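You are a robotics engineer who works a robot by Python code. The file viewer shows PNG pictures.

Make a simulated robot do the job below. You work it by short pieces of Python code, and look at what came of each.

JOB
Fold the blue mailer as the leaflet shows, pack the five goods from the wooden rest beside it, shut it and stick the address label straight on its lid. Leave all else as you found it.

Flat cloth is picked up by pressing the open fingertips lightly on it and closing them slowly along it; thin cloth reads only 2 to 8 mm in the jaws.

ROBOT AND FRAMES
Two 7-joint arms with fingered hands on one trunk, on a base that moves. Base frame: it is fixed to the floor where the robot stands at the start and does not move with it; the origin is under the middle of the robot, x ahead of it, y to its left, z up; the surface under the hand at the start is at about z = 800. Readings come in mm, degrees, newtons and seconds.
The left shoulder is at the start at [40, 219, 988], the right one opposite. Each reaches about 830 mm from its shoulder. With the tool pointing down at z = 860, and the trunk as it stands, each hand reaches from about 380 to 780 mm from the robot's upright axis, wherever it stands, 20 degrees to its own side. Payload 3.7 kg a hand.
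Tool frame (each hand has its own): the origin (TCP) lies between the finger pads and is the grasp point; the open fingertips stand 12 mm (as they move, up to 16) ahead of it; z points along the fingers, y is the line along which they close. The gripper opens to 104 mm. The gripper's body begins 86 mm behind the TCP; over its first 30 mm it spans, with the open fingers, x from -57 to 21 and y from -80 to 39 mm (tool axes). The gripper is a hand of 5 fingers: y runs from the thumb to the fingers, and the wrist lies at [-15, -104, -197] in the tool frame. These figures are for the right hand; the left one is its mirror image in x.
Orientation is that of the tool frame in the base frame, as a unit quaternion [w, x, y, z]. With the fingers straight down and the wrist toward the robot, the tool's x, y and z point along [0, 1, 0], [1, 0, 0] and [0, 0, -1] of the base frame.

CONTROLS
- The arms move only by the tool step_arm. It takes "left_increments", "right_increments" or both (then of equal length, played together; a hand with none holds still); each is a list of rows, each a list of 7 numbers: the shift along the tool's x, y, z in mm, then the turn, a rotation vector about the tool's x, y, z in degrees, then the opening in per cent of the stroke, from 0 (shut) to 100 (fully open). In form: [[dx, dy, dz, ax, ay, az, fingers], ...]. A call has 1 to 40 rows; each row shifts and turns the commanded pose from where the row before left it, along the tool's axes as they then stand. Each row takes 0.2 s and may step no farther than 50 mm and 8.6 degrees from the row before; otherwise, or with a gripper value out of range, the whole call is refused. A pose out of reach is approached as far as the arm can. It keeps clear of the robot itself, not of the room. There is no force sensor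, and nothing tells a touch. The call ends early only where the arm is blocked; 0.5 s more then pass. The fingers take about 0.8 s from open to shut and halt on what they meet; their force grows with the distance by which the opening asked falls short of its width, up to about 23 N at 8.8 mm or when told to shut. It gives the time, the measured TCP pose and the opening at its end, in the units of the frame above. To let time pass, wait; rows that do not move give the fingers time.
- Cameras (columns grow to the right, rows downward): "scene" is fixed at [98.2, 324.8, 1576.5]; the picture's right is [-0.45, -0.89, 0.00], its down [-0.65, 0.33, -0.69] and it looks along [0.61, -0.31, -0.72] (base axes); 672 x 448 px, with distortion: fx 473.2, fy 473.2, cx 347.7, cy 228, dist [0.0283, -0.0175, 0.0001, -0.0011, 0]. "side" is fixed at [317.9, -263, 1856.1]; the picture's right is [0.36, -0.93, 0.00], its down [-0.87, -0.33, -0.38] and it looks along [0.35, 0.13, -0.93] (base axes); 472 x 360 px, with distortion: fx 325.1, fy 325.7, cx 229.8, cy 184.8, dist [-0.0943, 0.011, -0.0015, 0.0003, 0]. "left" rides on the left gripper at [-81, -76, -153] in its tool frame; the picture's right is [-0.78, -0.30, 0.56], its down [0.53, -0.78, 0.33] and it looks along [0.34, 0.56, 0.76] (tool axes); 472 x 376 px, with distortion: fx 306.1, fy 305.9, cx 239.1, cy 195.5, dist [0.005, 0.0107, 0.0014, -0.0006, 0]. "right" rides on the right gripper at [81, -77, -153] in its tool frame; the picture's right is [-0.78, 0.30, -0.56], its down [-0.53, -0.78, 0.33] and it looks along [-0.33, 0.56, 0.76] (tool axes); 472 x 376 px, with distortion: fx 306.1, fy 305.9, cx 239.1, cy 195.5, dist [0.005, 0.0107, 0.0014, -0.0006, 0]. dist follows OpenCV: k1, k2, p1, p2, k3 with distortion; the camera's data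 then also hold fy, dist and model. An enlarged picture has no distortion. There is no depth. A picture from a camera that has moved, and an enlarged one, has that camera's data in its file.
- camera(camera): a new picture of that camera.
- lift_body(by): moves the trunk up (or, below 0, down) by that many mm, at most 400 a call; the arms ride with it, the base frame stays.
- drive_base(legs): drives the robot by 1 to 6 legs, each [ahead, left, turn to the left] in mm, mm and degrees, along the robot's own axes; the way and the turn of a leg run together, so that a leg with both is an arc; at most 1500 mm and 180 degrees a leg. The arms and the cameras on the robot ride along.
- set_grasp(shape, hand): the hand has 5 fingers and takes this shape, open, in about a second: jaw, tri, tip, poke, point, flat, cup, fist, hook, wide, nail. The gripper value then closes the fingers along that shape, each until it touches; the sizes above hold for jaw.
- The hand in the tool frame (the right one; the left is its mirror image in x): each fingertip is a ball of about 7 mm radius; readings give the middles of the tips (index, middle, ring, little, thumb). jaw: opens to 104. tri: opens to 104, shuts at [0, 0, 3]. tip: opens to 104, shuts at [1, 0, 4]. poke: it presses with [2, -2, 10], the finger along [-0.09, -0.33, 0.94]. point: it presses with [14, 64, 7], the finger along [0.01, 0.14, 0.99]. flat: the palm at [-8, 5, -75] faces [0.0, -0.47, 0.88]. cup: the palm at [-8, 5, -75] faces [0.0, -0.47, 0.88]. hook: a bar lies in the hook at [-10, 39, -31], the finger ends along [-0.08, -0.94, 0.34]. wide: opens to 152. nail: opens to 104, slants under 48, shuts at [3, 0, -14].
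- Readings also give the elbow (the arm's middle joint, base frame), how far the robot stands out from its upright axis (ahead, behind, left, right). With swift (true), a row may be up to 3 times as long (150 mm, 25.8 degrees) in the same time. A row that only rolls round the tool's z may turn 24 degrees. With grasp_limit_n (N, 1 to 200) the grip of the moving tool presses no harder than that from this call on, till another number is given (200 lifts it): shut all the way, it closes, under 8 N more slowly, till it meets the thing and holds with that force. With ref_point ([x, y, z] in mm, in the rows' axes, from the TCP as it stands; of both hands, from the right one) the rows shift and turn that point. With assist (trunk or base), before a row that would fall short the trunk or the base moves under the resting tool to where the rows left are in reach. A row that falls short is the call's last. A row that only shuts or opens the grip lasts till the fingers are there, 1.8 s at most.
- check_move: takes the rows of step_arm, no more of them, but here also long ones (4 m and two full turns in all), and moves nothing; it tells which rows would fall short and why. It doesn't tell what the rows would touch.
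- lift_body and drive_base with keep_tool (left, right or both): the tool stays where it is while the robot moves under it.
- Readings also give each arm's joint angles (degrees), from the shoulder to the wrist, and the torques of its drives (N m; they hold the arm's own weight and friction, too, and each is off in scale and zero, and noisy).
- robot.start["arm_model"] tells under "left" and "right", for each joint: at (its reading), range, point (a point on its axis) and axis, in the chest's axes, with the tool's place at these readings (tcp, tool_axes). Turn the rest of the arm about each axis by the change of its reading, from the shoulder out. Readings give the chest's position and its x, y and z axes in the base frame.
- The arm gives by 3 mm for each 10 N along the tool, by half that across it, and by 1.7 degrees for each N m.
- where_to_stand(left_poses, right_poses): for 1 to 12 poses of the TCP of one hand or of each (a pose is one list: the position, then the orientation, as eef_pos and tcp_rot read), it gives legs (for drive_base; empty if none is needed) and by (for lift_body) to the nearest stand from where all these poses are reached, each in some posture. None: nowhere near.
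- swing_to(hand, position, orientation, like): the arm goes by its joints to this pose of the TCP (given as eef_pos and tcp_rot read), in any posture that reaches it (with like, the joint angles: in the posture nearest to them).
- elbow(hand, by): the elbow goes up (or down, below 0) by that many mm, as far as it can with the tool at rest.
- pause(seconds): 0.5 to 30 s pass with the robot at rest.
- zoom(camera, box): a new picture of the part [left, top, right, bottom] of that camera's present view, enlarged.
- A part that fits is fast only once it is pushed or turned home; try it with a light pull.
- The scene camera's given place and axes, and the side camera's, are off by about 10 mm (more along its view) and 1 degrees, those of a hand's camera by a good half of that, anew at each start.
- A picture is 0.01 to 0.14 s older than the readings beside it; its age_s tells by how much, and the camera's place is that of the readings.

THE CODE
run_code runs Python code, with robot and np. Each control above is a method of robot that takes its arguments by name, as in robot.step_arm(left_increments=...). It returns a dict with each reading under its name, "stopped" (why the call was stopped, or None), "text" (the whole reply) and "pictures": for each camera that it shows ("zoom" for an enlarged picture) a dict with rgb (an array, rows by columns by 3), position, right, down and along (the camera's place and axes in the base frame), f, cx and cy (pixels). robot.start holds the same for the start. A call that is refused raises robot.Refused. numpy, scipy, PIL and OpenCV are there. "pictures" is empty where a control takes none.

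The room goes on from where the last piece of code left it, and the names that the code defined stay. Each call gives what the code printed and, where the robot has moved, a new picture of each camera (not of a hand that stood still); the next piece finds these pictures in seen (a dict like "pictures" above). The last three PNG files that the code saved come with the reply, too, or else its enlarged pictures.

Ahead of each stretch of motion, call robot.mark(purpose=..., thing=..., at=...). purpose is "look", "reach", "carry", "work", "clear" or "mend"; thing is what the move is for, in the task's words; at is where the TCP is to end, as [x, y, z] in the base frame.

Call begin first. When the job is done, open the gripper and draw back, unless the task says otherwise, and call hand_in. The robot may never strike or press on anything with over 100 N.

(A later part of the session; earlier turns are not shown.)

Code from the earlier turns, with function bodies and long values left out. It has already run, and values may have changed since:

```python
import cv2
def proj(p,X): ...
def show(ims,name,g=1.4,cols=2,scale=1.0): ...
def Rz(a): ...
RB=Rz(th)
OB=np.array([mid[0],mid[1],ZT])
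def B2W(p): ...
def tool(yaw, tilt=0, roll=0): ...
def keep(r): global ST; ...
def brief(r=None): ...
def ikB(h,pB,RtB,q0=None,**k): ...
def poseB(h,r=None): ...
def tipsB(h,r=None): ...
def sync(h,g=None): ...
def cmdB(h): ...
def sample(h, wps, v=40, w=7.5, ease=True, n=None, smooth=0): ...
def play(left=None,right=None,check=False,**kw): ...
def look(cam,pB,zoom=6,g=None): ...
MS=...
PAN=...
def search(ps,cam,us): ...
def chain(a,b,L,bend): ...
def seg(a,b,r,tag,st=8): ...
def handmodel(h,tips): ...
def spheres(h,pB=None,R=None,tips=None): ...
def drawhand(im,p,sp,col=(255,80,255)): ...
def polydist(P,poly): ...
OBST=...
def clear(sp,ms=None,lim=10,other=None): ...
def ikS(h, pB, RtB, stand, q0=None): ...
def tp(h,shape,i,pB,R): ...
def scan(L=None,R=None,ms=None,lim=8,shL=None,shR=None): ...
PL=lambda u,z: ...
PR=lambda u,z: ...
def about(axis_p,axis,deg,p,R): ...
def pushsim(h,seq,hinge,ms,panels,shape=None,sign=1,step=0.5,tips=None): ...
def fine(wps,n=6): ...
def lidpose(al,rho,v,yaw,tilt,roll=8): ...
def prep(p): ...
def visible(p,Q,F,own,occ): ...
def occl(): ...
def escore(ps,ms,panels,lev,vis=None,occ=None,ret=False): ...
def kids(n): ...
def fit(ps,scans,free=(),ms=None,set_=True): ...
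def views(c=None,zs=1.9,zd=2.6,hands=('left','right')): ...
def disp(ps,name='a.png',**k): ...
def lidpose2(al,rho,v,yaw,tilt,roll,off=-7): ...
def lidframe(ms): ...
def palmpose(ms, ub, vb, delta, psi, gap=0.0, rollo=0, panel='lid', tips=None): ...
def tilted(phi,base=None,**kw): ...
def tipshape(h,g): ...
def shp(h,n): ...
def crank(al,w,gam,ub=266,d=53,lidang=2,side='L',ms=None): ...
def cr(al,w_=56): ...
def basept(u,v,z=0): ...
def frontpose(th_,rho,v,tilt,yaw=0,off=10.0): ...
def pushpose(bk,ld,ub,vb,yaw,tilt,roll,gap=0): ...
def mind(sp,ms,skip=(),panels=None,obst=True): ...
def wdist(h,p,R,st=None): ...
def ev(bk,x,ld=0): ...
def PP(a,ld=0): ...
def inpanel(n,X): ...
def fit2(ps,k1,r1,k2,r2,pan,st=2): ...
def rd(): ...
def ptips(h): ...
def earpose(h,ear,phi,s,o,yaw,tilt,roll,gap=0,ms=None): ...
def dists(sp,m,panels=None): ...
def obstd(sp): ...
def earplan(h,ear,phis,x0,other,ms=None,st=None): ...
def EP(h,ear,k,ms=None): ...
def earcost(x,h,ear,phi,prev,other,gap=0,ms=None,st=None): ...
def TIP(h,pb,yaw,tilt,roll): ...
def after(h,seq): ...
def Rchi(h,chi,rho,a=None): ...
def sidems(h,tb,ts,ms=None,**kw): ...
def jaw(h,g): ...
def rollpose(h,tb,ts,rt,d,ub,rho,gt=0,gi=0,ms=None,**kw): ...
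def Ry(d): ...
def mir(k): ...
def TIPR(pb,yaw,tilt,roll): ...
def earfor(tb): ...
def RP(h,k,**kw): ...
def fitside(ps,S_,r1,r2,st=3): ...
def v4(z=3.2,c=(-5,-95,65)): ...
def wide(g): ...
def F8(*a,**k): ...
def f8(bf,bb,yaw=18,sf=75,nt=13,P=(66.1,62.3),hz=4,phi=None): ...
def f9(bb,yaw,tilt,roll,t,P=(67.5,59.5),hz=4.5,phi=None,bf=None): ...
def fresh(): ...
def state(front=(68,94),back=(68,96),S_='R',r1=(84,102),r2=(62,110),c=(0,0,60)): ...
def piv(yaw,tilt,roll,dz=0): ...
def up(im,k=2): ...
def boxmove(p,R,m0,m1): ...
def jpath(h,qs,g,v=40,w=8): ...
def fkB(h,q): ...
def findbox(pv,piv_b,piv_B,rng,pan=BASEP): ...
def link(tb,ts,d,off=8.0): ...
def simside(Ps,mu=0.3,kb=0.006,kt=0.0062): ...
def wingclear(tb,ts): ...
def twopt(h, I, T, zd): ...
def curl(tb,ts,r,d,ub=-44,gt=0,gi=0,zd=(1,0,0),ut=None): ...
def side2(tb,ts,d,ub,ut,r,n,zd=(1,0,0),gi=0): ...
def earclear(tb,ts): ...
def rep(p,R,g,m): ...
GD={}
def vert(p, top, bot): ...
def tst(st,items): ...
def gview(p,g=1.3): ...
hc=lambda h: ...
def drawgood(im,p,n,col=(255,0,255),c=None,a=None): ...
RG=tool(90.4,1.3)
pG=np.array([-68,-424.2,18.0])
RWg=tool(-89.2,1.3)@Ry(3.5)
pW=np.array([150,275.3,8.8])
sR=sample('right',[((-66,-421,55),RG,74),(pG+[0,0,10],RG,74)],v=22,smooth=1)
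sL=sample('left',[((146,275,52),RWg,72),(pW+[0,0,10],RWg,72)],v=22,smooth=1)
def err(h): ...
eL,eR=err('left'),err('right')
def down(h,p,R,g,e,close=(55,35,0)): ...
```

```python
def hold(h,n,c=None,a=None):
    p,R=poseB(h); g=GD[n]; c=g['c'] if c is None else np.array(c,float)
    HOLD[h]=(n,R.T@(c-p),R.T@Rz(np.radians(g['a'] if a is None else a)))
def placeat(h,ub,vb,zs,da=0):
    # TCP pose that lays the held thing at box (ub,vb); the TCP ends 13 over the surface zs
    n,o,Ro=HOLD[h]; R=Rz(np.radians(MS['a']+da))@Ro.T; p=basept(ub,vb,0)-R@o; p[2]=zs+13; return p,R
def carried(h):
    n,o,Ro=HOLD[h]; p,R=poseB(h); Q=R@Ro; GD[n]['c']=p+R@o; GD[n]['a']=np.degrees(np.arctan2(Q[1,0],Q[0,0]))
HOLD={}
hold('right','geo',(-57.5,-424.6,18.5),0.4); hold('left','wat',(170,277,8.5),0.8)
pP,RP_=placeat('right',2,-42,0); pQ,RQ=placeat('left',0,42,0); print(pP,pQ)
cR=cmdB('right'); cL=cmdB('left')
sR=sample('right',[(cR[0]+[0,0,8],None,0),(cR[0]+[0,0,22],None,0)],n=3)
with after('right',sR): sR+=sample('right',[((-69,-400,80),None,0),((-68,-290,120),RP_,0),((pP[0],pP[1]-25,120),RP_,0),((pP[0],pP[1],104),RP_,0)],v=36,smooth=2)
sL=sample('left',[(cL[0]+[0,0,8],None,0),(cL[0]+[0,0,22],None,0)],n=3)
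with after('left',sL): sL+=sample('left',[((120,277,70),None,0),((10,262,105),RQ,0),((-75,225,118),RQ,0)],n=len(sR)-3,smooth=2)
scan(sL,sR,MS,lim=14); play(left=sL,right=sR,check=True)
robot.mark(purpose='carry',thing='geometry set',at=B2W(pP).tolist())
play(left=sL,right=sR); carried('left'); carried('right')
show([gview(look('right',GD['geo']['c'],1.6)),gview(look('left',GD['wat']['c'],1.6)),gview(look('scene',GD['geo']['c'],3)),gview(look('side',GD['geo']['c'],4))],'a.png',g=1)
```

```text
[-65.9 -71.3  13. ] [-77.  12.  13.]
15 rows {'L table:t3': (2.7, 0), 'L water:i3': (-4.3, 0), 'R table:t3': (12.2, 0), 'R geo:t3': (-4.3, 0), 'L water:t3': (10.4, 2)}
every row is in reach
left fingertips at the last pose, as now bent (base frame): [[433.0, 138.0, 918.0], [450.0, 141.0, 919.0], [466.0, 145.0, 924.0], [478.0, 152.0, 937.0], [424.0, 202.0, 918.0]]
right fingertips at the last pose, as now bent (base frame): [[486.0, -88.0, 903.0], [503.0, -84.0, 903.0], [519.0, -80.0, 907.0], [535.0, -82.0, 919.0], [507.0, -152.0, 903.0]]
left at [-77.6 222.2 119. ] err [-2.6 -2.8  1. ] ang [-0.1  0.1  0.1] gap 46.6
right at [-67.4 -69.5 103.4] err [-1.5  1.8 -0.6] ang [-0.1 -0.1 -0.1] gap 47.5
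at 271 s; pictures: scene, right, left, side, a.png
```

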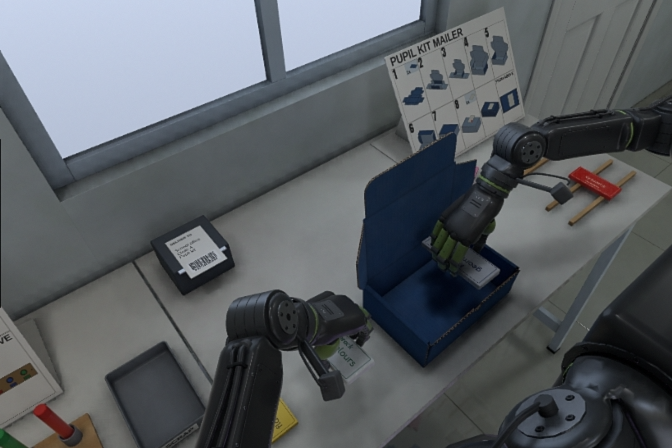

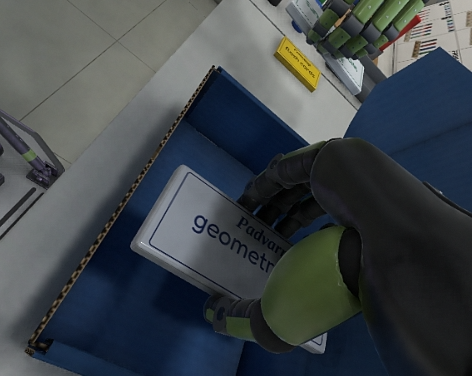

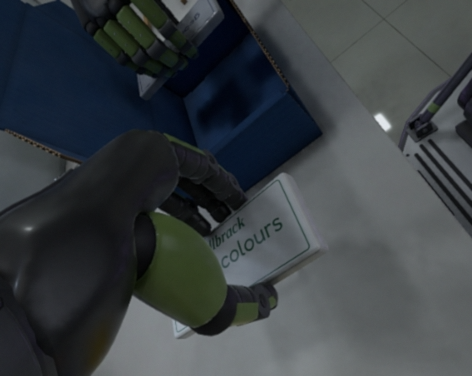

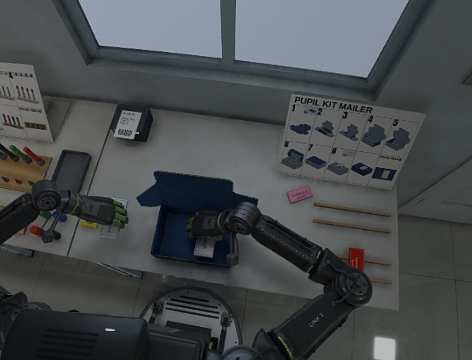

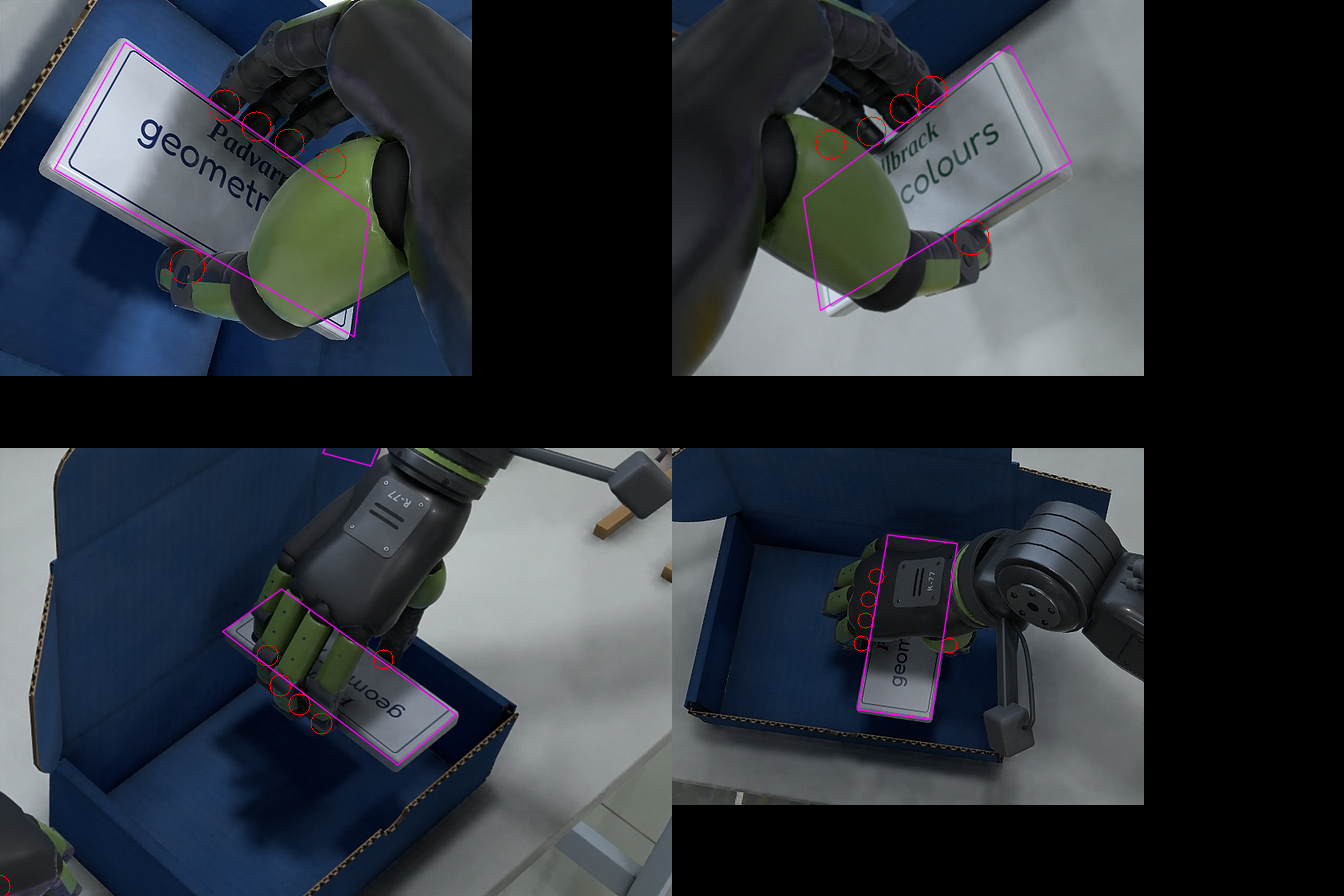

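```python
def lower(h,p,R,gopen,n=6):
    e=err(h); s=sample(h,[(p-e*[1,1,0.5]+[0,0,12],R,0)],n=n-2); t=p-e*[1,1,0.5]
    return s+[(t+[0,0,4],R,0),(t,R,0),(t,R,0),(t,R,gopen-8),(t,R,gopen)]
s=lower('right',pP,RP_,64); play(right=s); carried('right'); GD['geo']['c'][2]=10
assert ST['right_finger_gap']>58
pN=np.array([-78,-557.2,18.0]); RN=tool(90,1.3)
c=cmdB('right')[0]
sR=sample('right',[(c+[0,3,40],None,64),(c+[0,0,100],None,64),((-72,-190,128),RN,66),((-78,-520,85),RN,67),(pN+[0,0,40],RN,67),(pN+[0,0,10],RN,67)],v=40,smooth=2)
cL=cmdB('left'); sL=[cL]*7
sL+=sample('left',[((pQ[0],pQ[1]+60,122),RQ,0),((pQ[0],pQ[1],106),RQ,0)],n=len(sR)-7,smooth=2)
OBST.pop('geo',None); OBST.pop('water',None)
scan(sL,sR,MS,lim=10)
robot.mark(purpose='reach',thing='pencils',at=B2W(pN).tolist())
play(left=sL,right=sR); carried('left')
show([gview(look('right',GD['pen']['c'],1.8)),gview(look('left',GD['wat']['c'],1.4)),gview(look('scene',basept(0,0,40),3)),gview(look('side',basept(0,0,40),4))],'a.png',g=1)
```

```text
right at [-66.9 -72.8  13.3] err [-2.5  0.2  0. ] ang [-0.1 -0.1 -0.1] gap 66.5
17 rows {'R tR:t2': (9.8, 0), 'R iR:t2': (9.1, 0), 'L wL:l1': (7.4, 9), 'R pen:i3': (8.9, 16)}
left at [-79.   12.6 108.2] err [-2.   0.7  2.2] ang [-0.   0.1  0.1] gap 46.0
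right at [ -77.9 -557.7   25. ] err [ 0.1 -0.5 -3. ] ang [-0.  -0.   0.3] gap 68.9
at 278 s; pictures: scene, right, left, side, a.png
```

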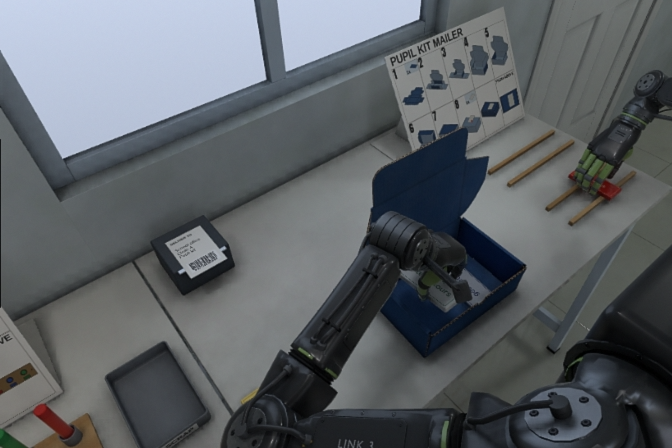

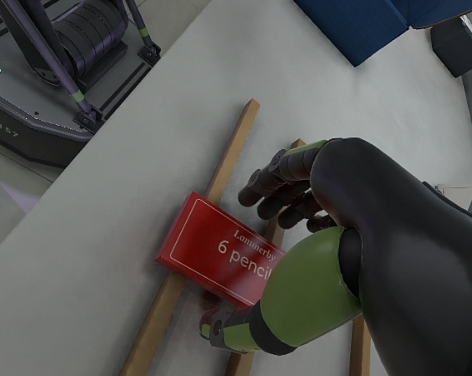

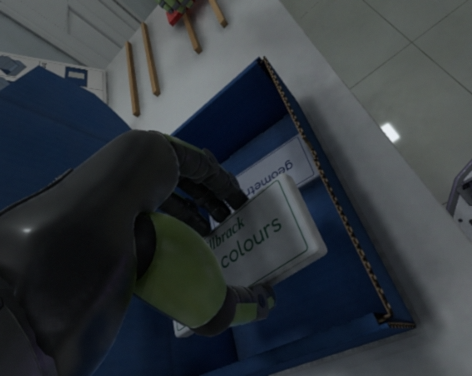

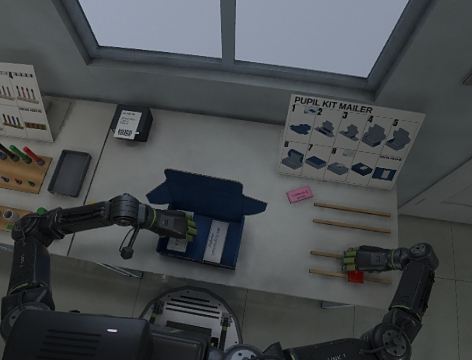

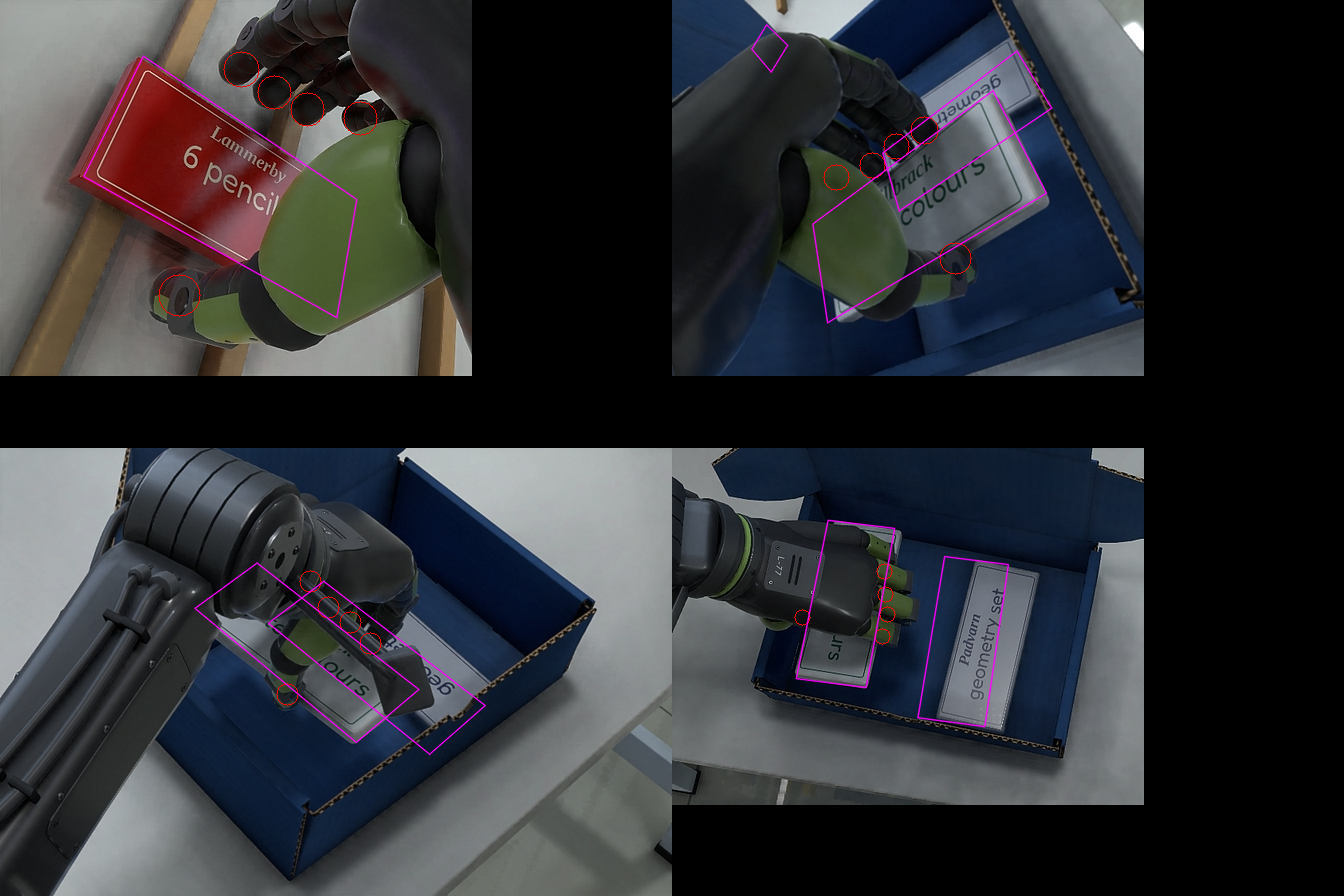

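```python
pv=views(c=basept(20,-15,90),zs=2.0,zd=2.8)
best=None; occ=occl(); pv=[prep(p) for p in pv]
for du in range(-12,13,3):
  for dv in range(-30,1,3):
    for da in range(-9,4,2):
        m={**MS,'u':MS['u']+du,'v':MS['v']+dv,'a':MS['a']+da}; s_=escore(pv[:2],m,['base','front','oR','oL','tR','tL'],1,occ=occ)
        if best is None or s_>best[0]: best=(s_,m)
MS.update(best[1]); fit(pv,{},free=('u','v','a')); fit(pv,{'lid':(-10,25,['lid','tuck','wR']),'wL':(20,70)},free=('front','back','lid','wL','wR','tuck'))
disp(pv); print(MS); print(clear(spheres('left'),MS,25))
```

```text
{'u': -53.9, 'v': -49.4, 'a': -2.2}
{'lid': 2.0, 'wL': 41.8, 'front': 88.2, 'back': 85.0, 'wR': -1.0, 'tuck': -3.5}
{'u': -53.89999999999999, 'v': -49.35, 'a': -2.150000000000001, 'z': 0, 'rx': 0, 'ry': 0, 'front': 88.25, 'back': 85.0, 'lid': 2.0, 'tuck': -3.5, 'wL': 41.75, 'wR': -1.0, 'fL': 90, 'fR': 90, 'bL': 90, 'bR': 90, 'oL': 89.25, 'oR': 89.5, 'tL': 88, 'tR': 88, 'iL': 90.75, 'iR': 89}
{}
at 278 s; pictures: a.png
```

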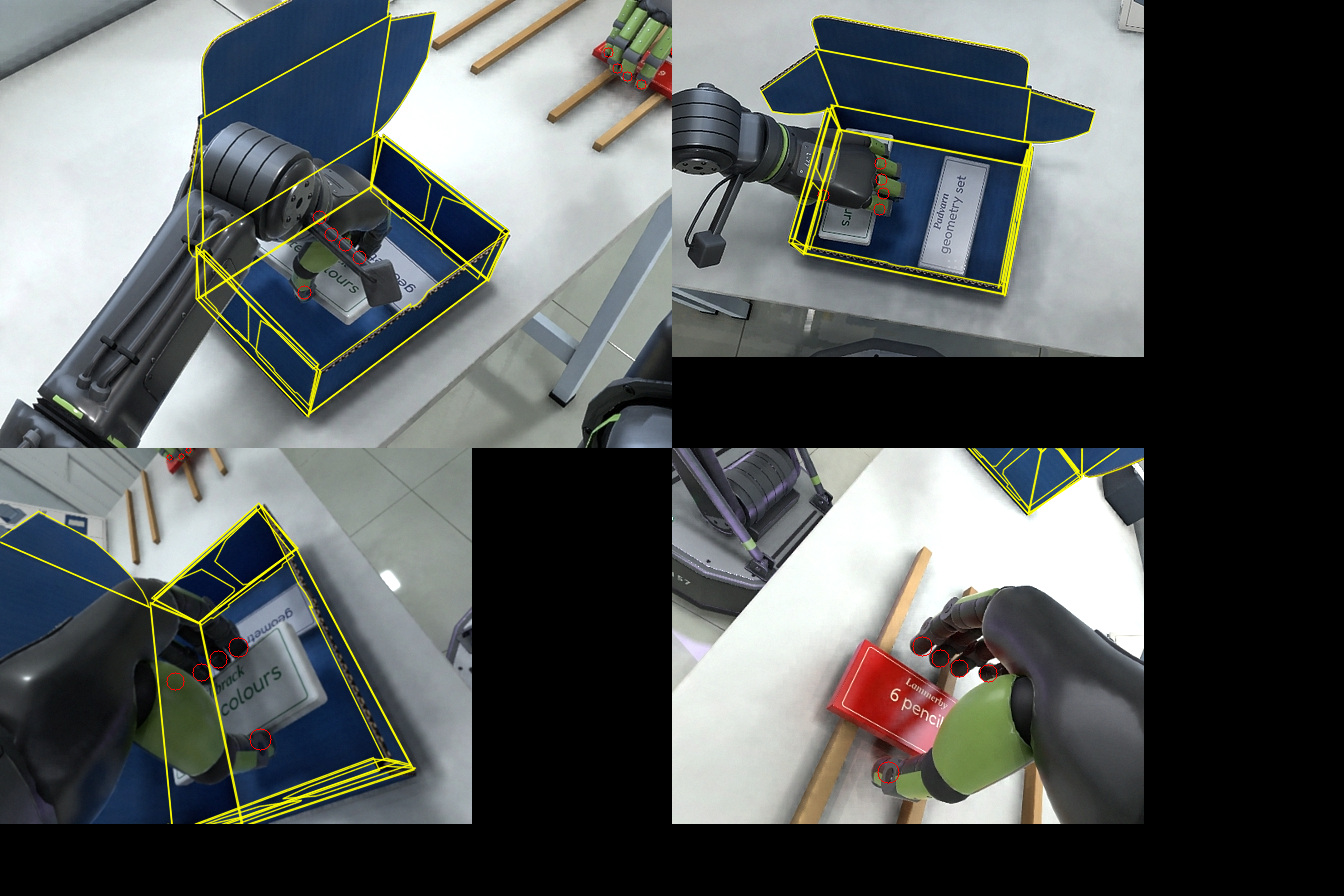

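```python
GD['geo']['c']=basept(1,-42,10); GD['geo']['a']=MS['a']
def itemclear(h,p,R,ms=None,panels=None):
    n,o,Ro=HOLD[h]; g=GD[n]; xs=np.linspace(-g['L']/2,g['L']/2,15); ys=np.linspace(-g['W']/2,g['W']/2,7)
    Q=np.array([[x,y,z] for x in xs for y in(ys[0],ys[-1]) for z in(0,-10)]+[[x,y,z] for x in(xs[0],xs[-1]) for y in ys for z in(0,-10)])@(R@Ro).T+p+R@o
    return mind((Q,np.zeros(len(Q)),['item']*len(Q)),ms or MS,panels=panels or [k for k in PAN if k!='base'],obst=False)
pQ,RQ=placeat('left',0,42,0); e=err('left'); t=pQ-e*[1,1,0.5]
sL=sample('left',[(t+[0,4,82],RQ,0),(t+[0,0,60],RQ,0),(t+[0,0,12],RQ,0)],n=6,smooth=1)+[(t+[0,0,4],RQ,0),(t,RQ,0),(t,RQ,0),(t,RQ,54),(t,RQ,62)]
print([itemclear('left',p+e,R) for p,R,g in sL[:8]]); scan([(p+e*[1,1,.5],R,g if g else 50) for p,R,g in sL],None,MS,lim=12,shL='jaw')
sR=down('right',pN,RN,67,err('right'),close=(50,30,0))
robot.mark(purpose='carry',thing='water colours',at=B2W(pQ).tolist())
play(left=sL,right=sR); carried('left'); print(tipsB('right'))
show([gview(look('right',GD['pen']['c'],1.8)),gview(look('left',GD['wat']['c'],1.4)),gview(look('scene',GD['pen']['c'],6)),gview(look('side',basept(0,0,40),4))],'a.png',g=1)
```

```text
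[(15.696759374479553, 'front:item'), (15.80650725915956, 'front:item'), (16.672598484288425, 'front:item'), (16.14169513481159, 'front:item'), (15.65166033946177, 'front:item'), (15.301635485640467, 'front:item'), (15.057327379961896, 'front:item'), (14.935173327122605, 'front:item')]
11 rows {'L wL:wrist': (4.7, 7), 'L tL:t1': (8.4, 10), 'L iL:t1': (5.5, 10), 'L fL:t1': (8.6, 10), 'L iL:t2': (9.5, 10), 'L base:i3': (1.7, 7), 'L base:m3': (2.8, 7), 'L base:r3': (7.2, 7), 'L base:t3': (0.8, 7), 'L table:t3': (2.3, 7)}
left at [-69.1  -7.9  13.1] err [-0.8 -0.7  1.2] ang [ 0.1  0.1 -0. ] gap 66.7
right at [ -78.9 -556.1   19.7] err [-0.7  0.6 -1.3] ang [-0.  -0.   0.3] gap 37.2
[[ -85.3 -529.    15.9]
 [ -67.7 -528.3   16.1]
 [ -51.8 -528.    20. ]
 [ -36.5 -533.    32.5]
 [ -80.3 -584.5   15.6]]
at 281 s; pictures: scene, right, left, side, a.png
```

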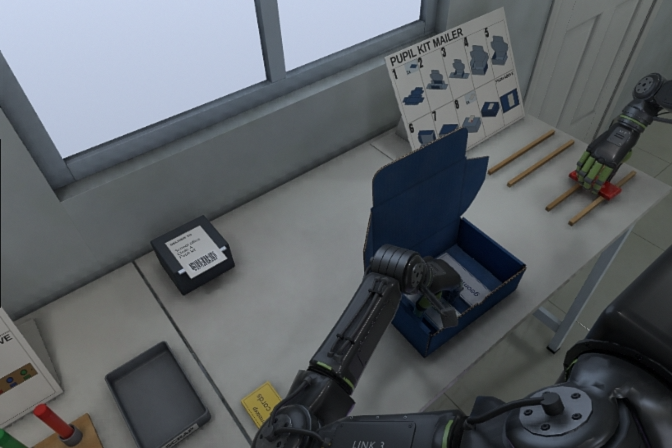

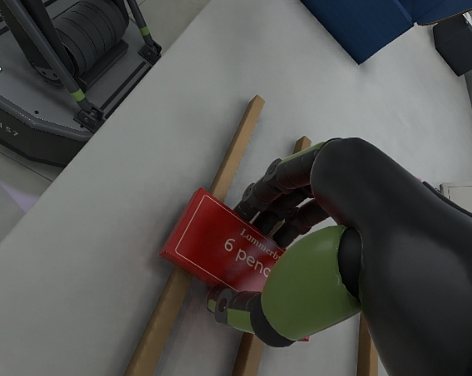

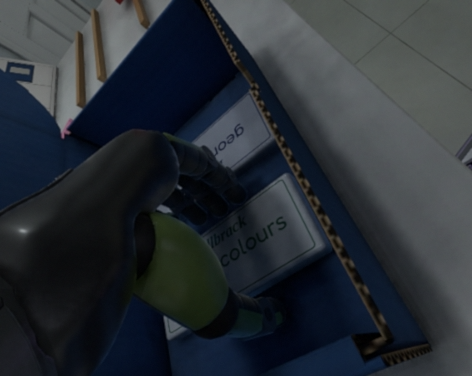

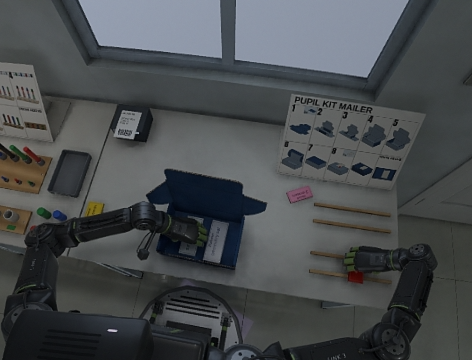

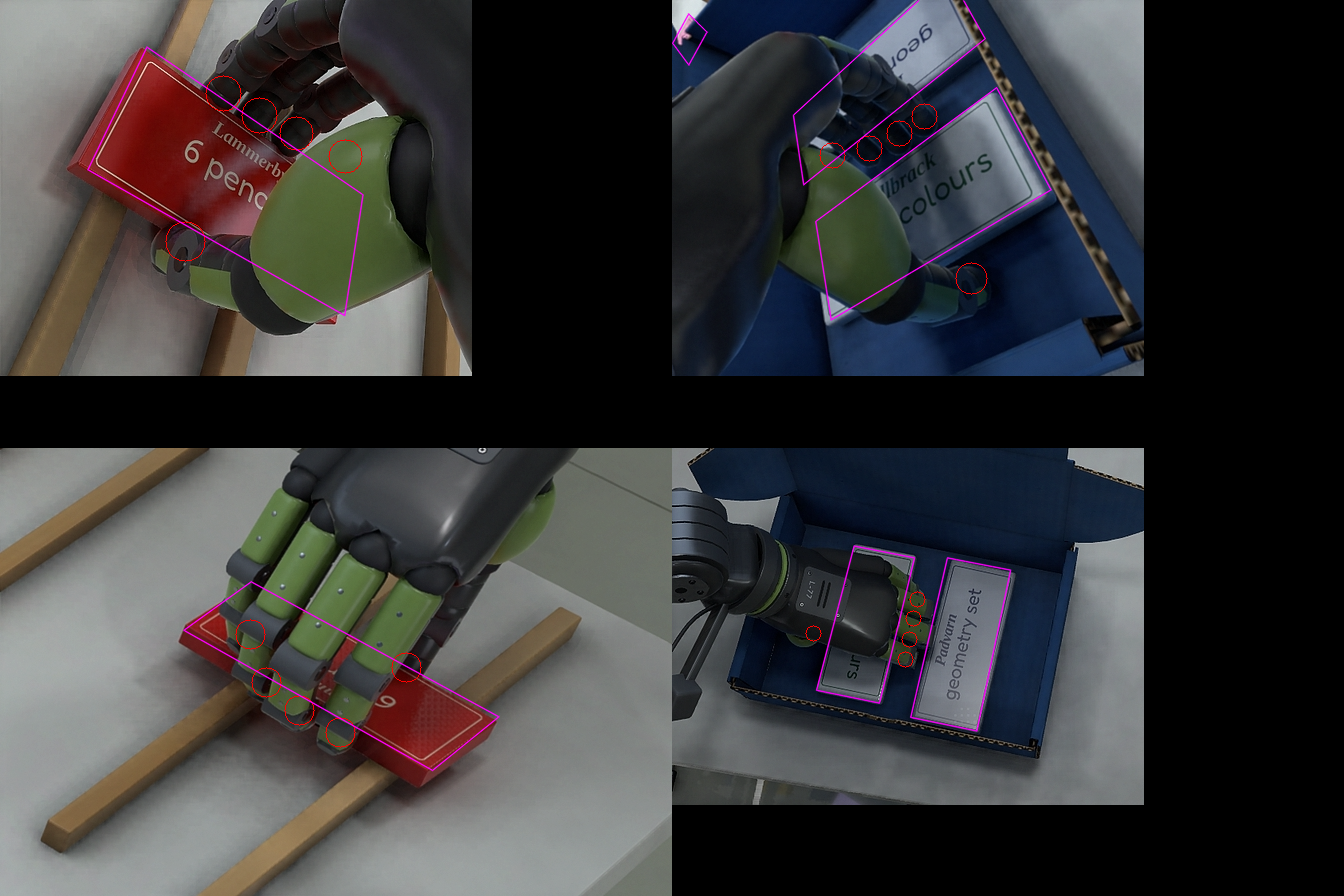

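```python
GD['wat']['c']=basept(0,42,10); GD['wat']['a']=MS['a']
hold('right','pen',(-66,-556.5,18.8),0)
pF=np.array([-44,345.5,10.6]); RF=tool(-89.9,1.3)
c=cmdB('left')[0]
sL=sample('left',[(c+[-3,-2,40],None,62),(c+[-20,0,100],None,62),((-100,110,128),RF,66),((-85,270,105),RF,72),(pF+[-3,-6,48],RF,72),(pF+[0,0,10],RF,72)],v=38,smooth=2)
pP,RP_=placeat('right',0,-42,10); cR=cmdB('right')
sR=sample('right',[(cR[0]+[0,0,8],None,0),(cR[0]+[0,0,22],None,0)],n=3)
with after('right',sR): sR+=sample('right',[((-79,-530,80),None,0),((-72,-320,120),RP_,0),((pP[0],pP[1]-25,120),RP_,0),((pP[0],pP[1],104),RP_,0)],v=38,smooth=2)
OBST.pop('pen',None); scan(sL,sR,MS,lim=16); print(min(itemclear('right',p,R) for p,R,g in sR))
robot.mark(purpose='carry',thing='pencils',at=B2W(pP).tolist())
play(left=sL,right=sR); carried('right')
show([gview(look('right',GD['pen']['c'],1.6)),gview(look('left',GD['fla']['c'],1.8)),gview(look('scene',basept(0,0,40),3)),gview(look('side',basept(0,0,40),4))],'a.png',g=1)
```

```text
17 rows {'L wL:wrist': (12.5, 0), 'L fL:t1': (15.4, 0), 'L fL:t2': (14.3, 0), 'L oL:t1': (16.0, 0), 'L tL:t1': (10.5, 0), 'L tL:t2': (11.9, 0), 'L iL:t1': (10.2, 0), 'L iL:t2': (11.1, 0), 'L iL:t3': (14.4, 0), 'R table:t3': (14.8, 0), 'L tL:t3': (15.0, 1), 'L table:t3': (9.3, 14), 'L flash:m3': (6.7, 14)}
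(27.900345350924734, 'tR:item')
left at [-45.2 346.   21.7] err [-1.2  0.5  1.1] ang [0.  0.  0.2] gap 76.7
right at [-68.1 -92.1 101.4] err [ 0.2 -1.6 -2.6] ang [ 0.2 -0.1  0.1] gap 37.3
at 286 s; pictures: scene, right, left, side, a.png
```

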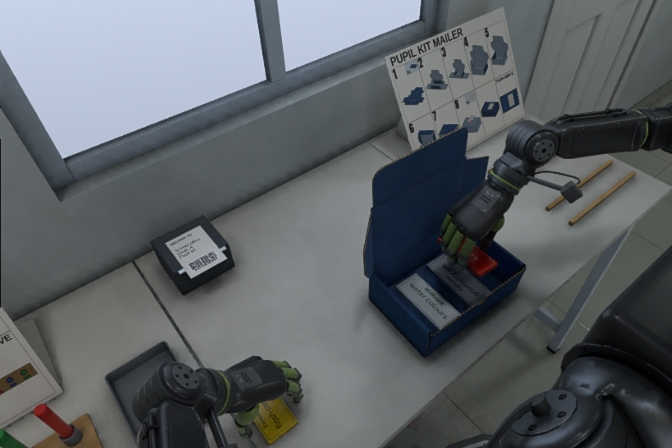

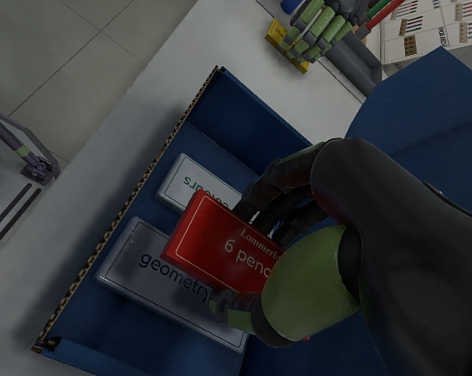

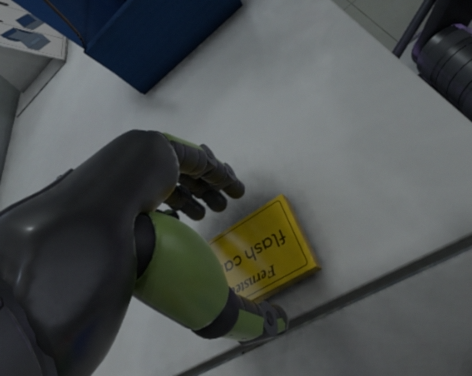

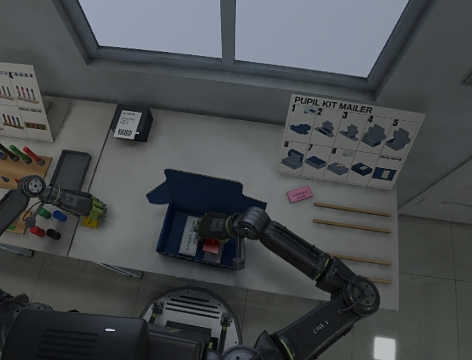

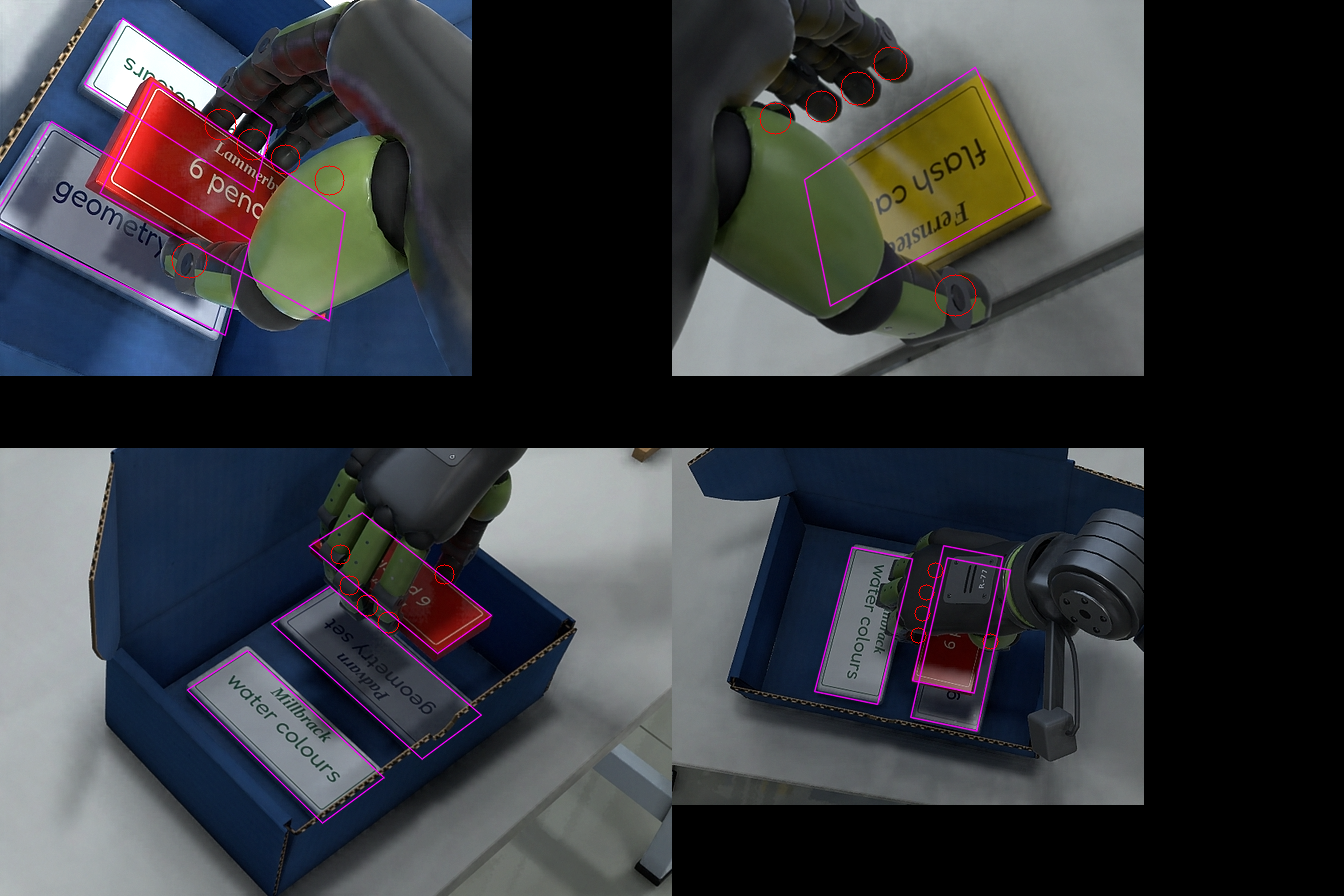

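```python
GD['geo']['c'][2]=12; GD['wat']['c'][2]=12
pP,RP_=placeat('right',0,-42,12)
sR=lower('right',pP,RP_,58)
sL=down('left',pF,RF,66,err('left'),close=(52,30,0))
robot.mark(purpose='carry',thing='pencils',at=B2W(pP).tolist())
play(left=sL,right=sR); carried('right'); print(tipsB('left')); print(tipsB('right'))
pE=np.array([*(GD['era']['c'][:2]+Rz(np.radians(26.5))[:2,:2]@[0,8]),10.6]); RE=tool(26.5,1.3)
print(pE,wdist('right',pE,RE),ikB('right',pE,RE),clear(spheres('right',pE,RE,jaw('right',56)),MS,20)); print(jaw('right',56)@RE.T+pE)
show([gview(look('right',GD['pen']['c'],1.6)),gview(look('left',GD['fla']['c'],1.8)),gview(look('scene',basept(0,0,40),3)),gview(look('side',GD['era']['c'],6))],'a.png',g=1)
```

```text
left at [-45.6 344.8   9.8] err [-2.8 -0.2  0.3] ang [0.  0.  0.2] gap 45.3
right at [-68.4 -89.8  26.6] err [ 0.1 -0.9  0.3] ang [ 0.2 -0.2  0.1] gap 60.7
[[-51.3 311.4   6.5]
 [-34.9 312.    6.3]
 [-18.5 314.1  10.4]
 [ -3.6 316.3  22.4]
 [-46.4 376.7   5.7]]
[[ -73.6  -52.4   23.5]
 [ -56.1  -53.4   23.2]
 [ -40.4  -54.2   28.5]
 [ -25.2  -51.6   39.5]
 [ -69.2 -128.    21.9]]
[ 151.5 -348.1   10.6] 518.3205187613682 (array([ 58.8,  55.1, -72.5,  71.6,  87. , -39.3, -17.4]), np.float64(0.0009985157258057822)) {'table:t3': -0.2, 'eras:t3': -9.0, 'leaf:l2': -0.5}
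[[ 180.9 -326.5    7.4]
 [ 188.6 -341.8    7.4]
 [ 196.9 -356.3   10.7]
 [ 202.6 -370.5   26.9]
 [ 119.  -364.2    7.3]]
at 289 s; pictures: scene, right, left, side, a.png
```

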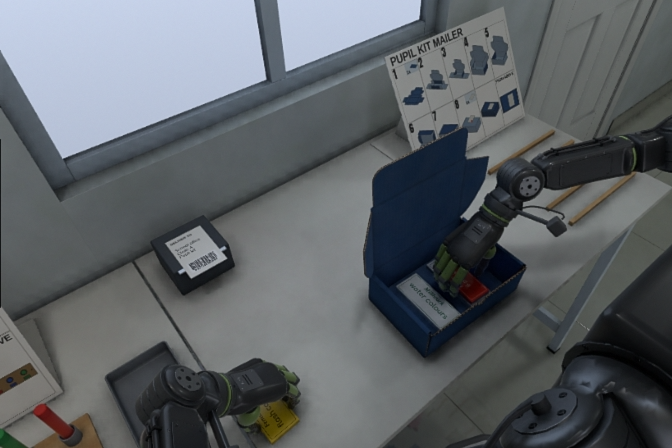

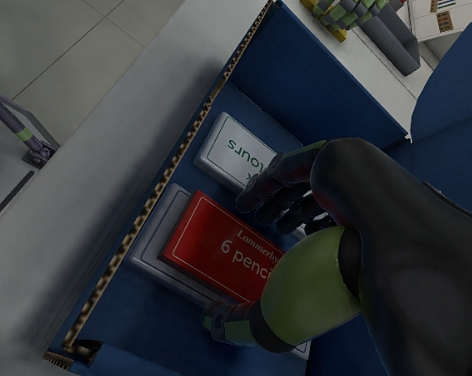

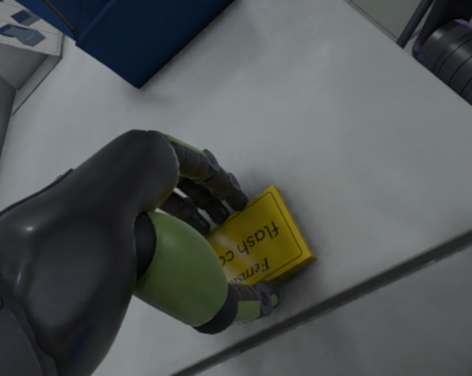

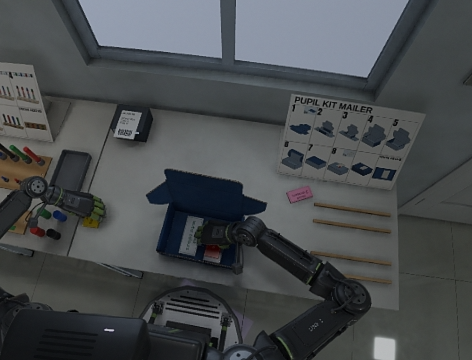

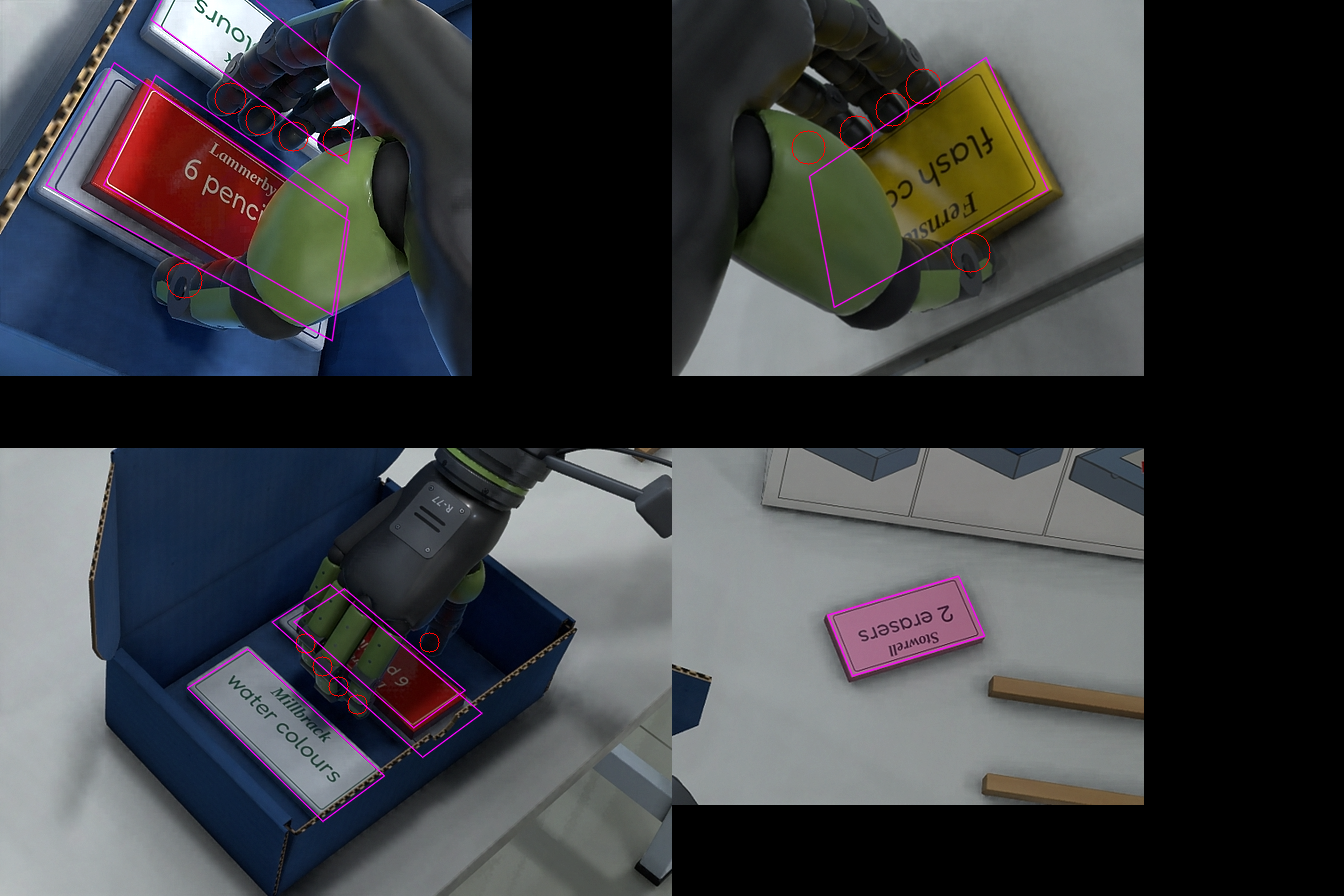

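```python
GD['pen']['c']=basept(0,-42,23); GD['pen']['a']=MS['a']
hold('left','fla',(-34.3,344.2,8.8),0.1)
pQ,RQ=placeat('left',-6,42,12); cL=cmdB('left')
sL=sample('left',[(cL[0]+[0,0,8],None,0),(cL[0]+[0,0,22],None,0)],n=3)
with after('left',sL): sL+=sample('left',[((-75,320,80),None,0),((-98,190,120),RQ,0),((-96,pQ[1]+35,122),RQ,0),((pQ[0]-6,pQ[1],104),RQ,0)],n=15,smooth=2)
c=cmdB('right')[0]
sR=sample('right',[(c+[0,3,35],None,58),(c+[-3,0,88],None,58),((-70,-200,128),tool(72,1.3),57),((-30,-330,120),tool(48,1.3),56),((120,-352,72),RE,56),(pE+[-1,0,36],RE,56),(pE+[0,0,10],RE,56)],v=40,w=8,smooth=2)
OBST.pop('flash',None); scan(sL,sR,MS,lim=18); print(min(itemclear('left',p,R) for p,R,g in sL)); play(left=sL,right=sR,check=True)
robot.mark(purpose='carry',thing='flash cards',at=B2W(pQ).tolist())
play(left=sL,right=sR); carried('left')
show([gview(look('right',GD['era']['c'],1.8)),gview(look('left',GD['fla']['c'],1.5)),gview(look('scene',GD['era']['c'],6)),gview(look('side',basept(0,0,40),4))],'a.png',g=1)
```

```text
18 rows {'L table:t3': (3.4, 0), 'R tR:t2': (16.8, 0), 'R iR:t2': (16.1, 0), 'R wR:l1': (17.3, 6), 'R wR:l2': (17.9, 6), 'R wR:r1': (16.1, 7), 'R wR:r2': (17.1, 7), 'R table:t3': (8.5, 15), 'R eras:t3': (-2.0, 15), 'R leaf:l2': (3.1, 15)}
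(27.46077147128063, 'front:item')
every row is in reach
left fingertips at the last pose, as now bent (base frame): [[477.0, -90.0, 904.0], [494.0, -87.0, 904.0], [509.0, -82.0, 908.0], [523.0, -77.0, 920.0], [471.0, -26.0, 904.0]]
right fingertips at the last pose, as now bent (base frame): [[794.0, -319.0, 820.0], [804.0, -333.0, 820.0], [814.0, -345.0, 824.0], [826.0, -356.0, 836.0], [739.0, -370.0, 819.0]]
left at [-75.6  -5.7 105.1] err [0.  0.4 1.1] ang [-0.1 -0.1 -0.2] gap 45.2
right at [ 147.8 -351.2   21. ] err [-3.7 -3.1  0.4] ang [ 0.1 -0.1 -0.2] gap 60.2
at 293 s; pictures: scene, right, left, side, a.png
```

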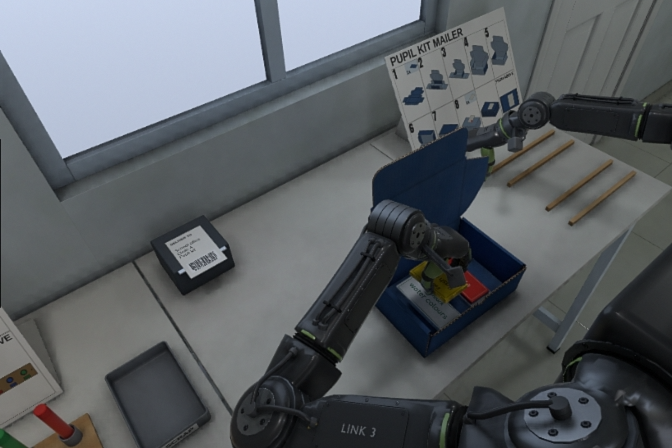

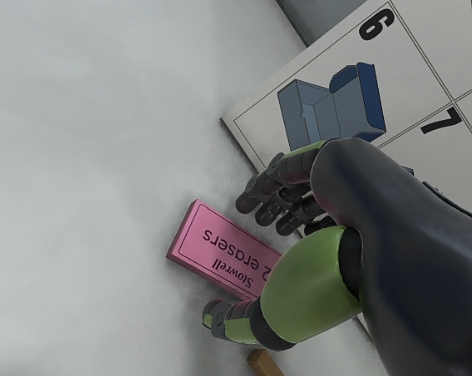

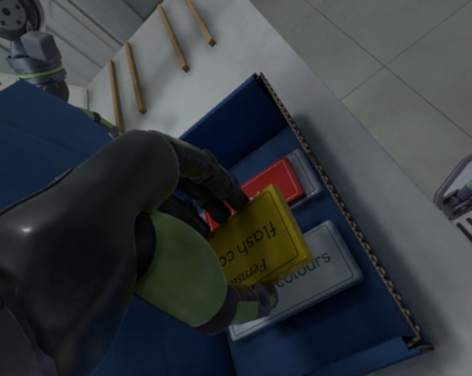

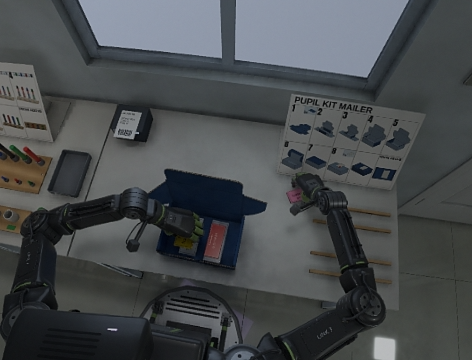

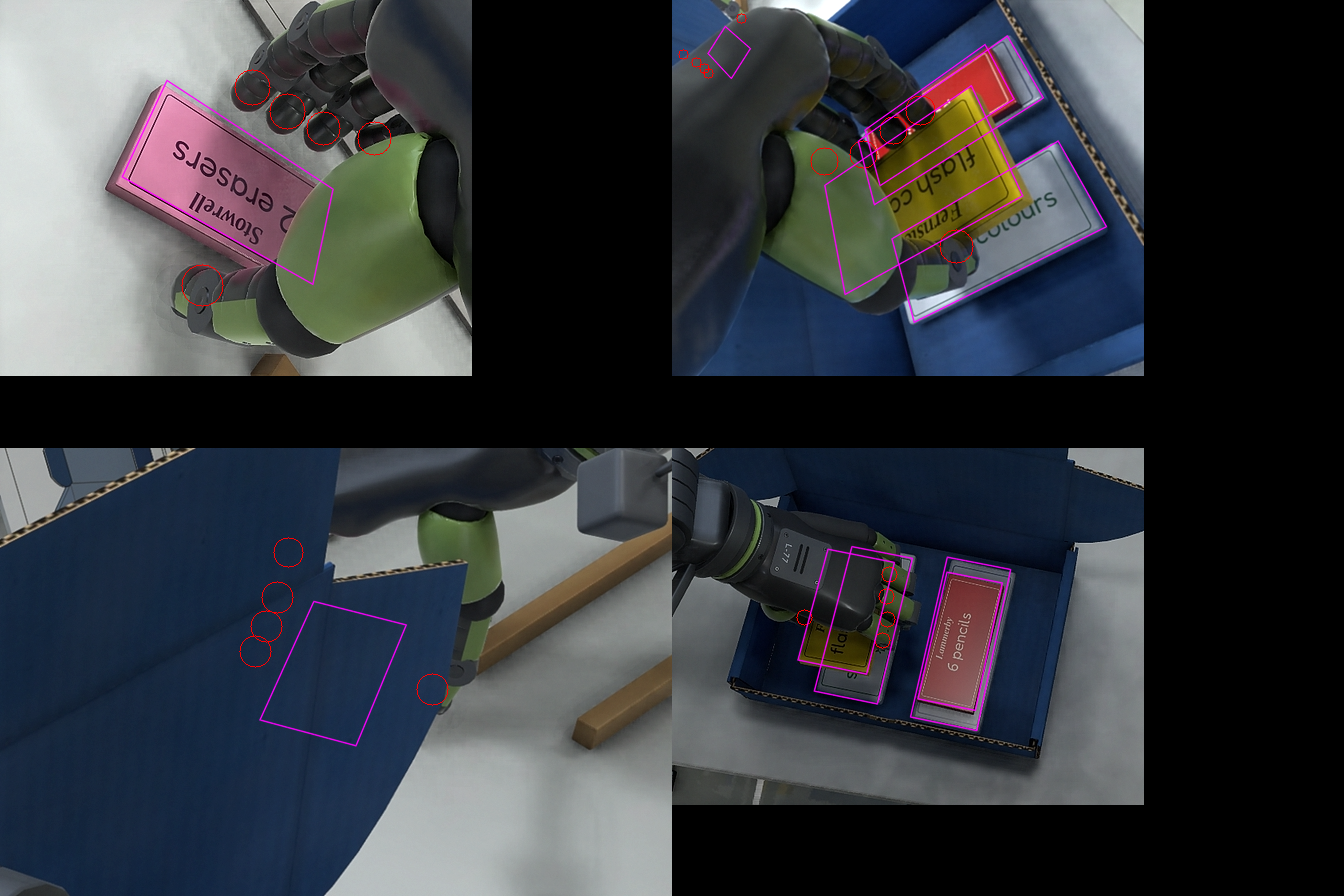

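```python
pQ,RQ=placeat('left',-6,42,10.5)
sL=lower('left',pQ,RQ,62)
pE2=pE+[-1,-0.5,-0.3]
sR=down('right',pE2,RE,56,err('right'),close=(42,22,0))
robot.mark(purpose='carry',thing='flash cards',at=B2W(pQ).tolist())
play(left=sL,right=sR); carried('left'); print(tipsB('left')); print(tipsB('right'))
show([gview(look('right',GD['era']['c'],1.8)),gview(look('left',GD['fla']['c'],1.5))],'a.png',g=1)
```

```text
left at [-71.   -6.   24.4] err [-1.3  0.5  1.5] ang [-0.1 -0.1 -0.2] gap 67.1
right at [ 151.4 -347.6   12.1] err [-2.8 -2.1  2.2] ang [-0.1 -0.1 -0.2] gap 31.7
[[-77.8 -45.5  20.7]
 [-61.1 -46.7  21.7]
 [-44.9 -47.4  24.6]
 [-29.6 -49.9  36.9]
 [-69.3  34.7  21. ]]
[[ 169.4 -332.2    8.5]
 [ 177.  -347.4    8.9]
 [ 183.  -362.4   12.7]
 [ 185.9 -377.9   24.6]
 [ 126.5 -358.6    8. ]]
at 297 s; pictures: scene, right, left, side, a.png
```

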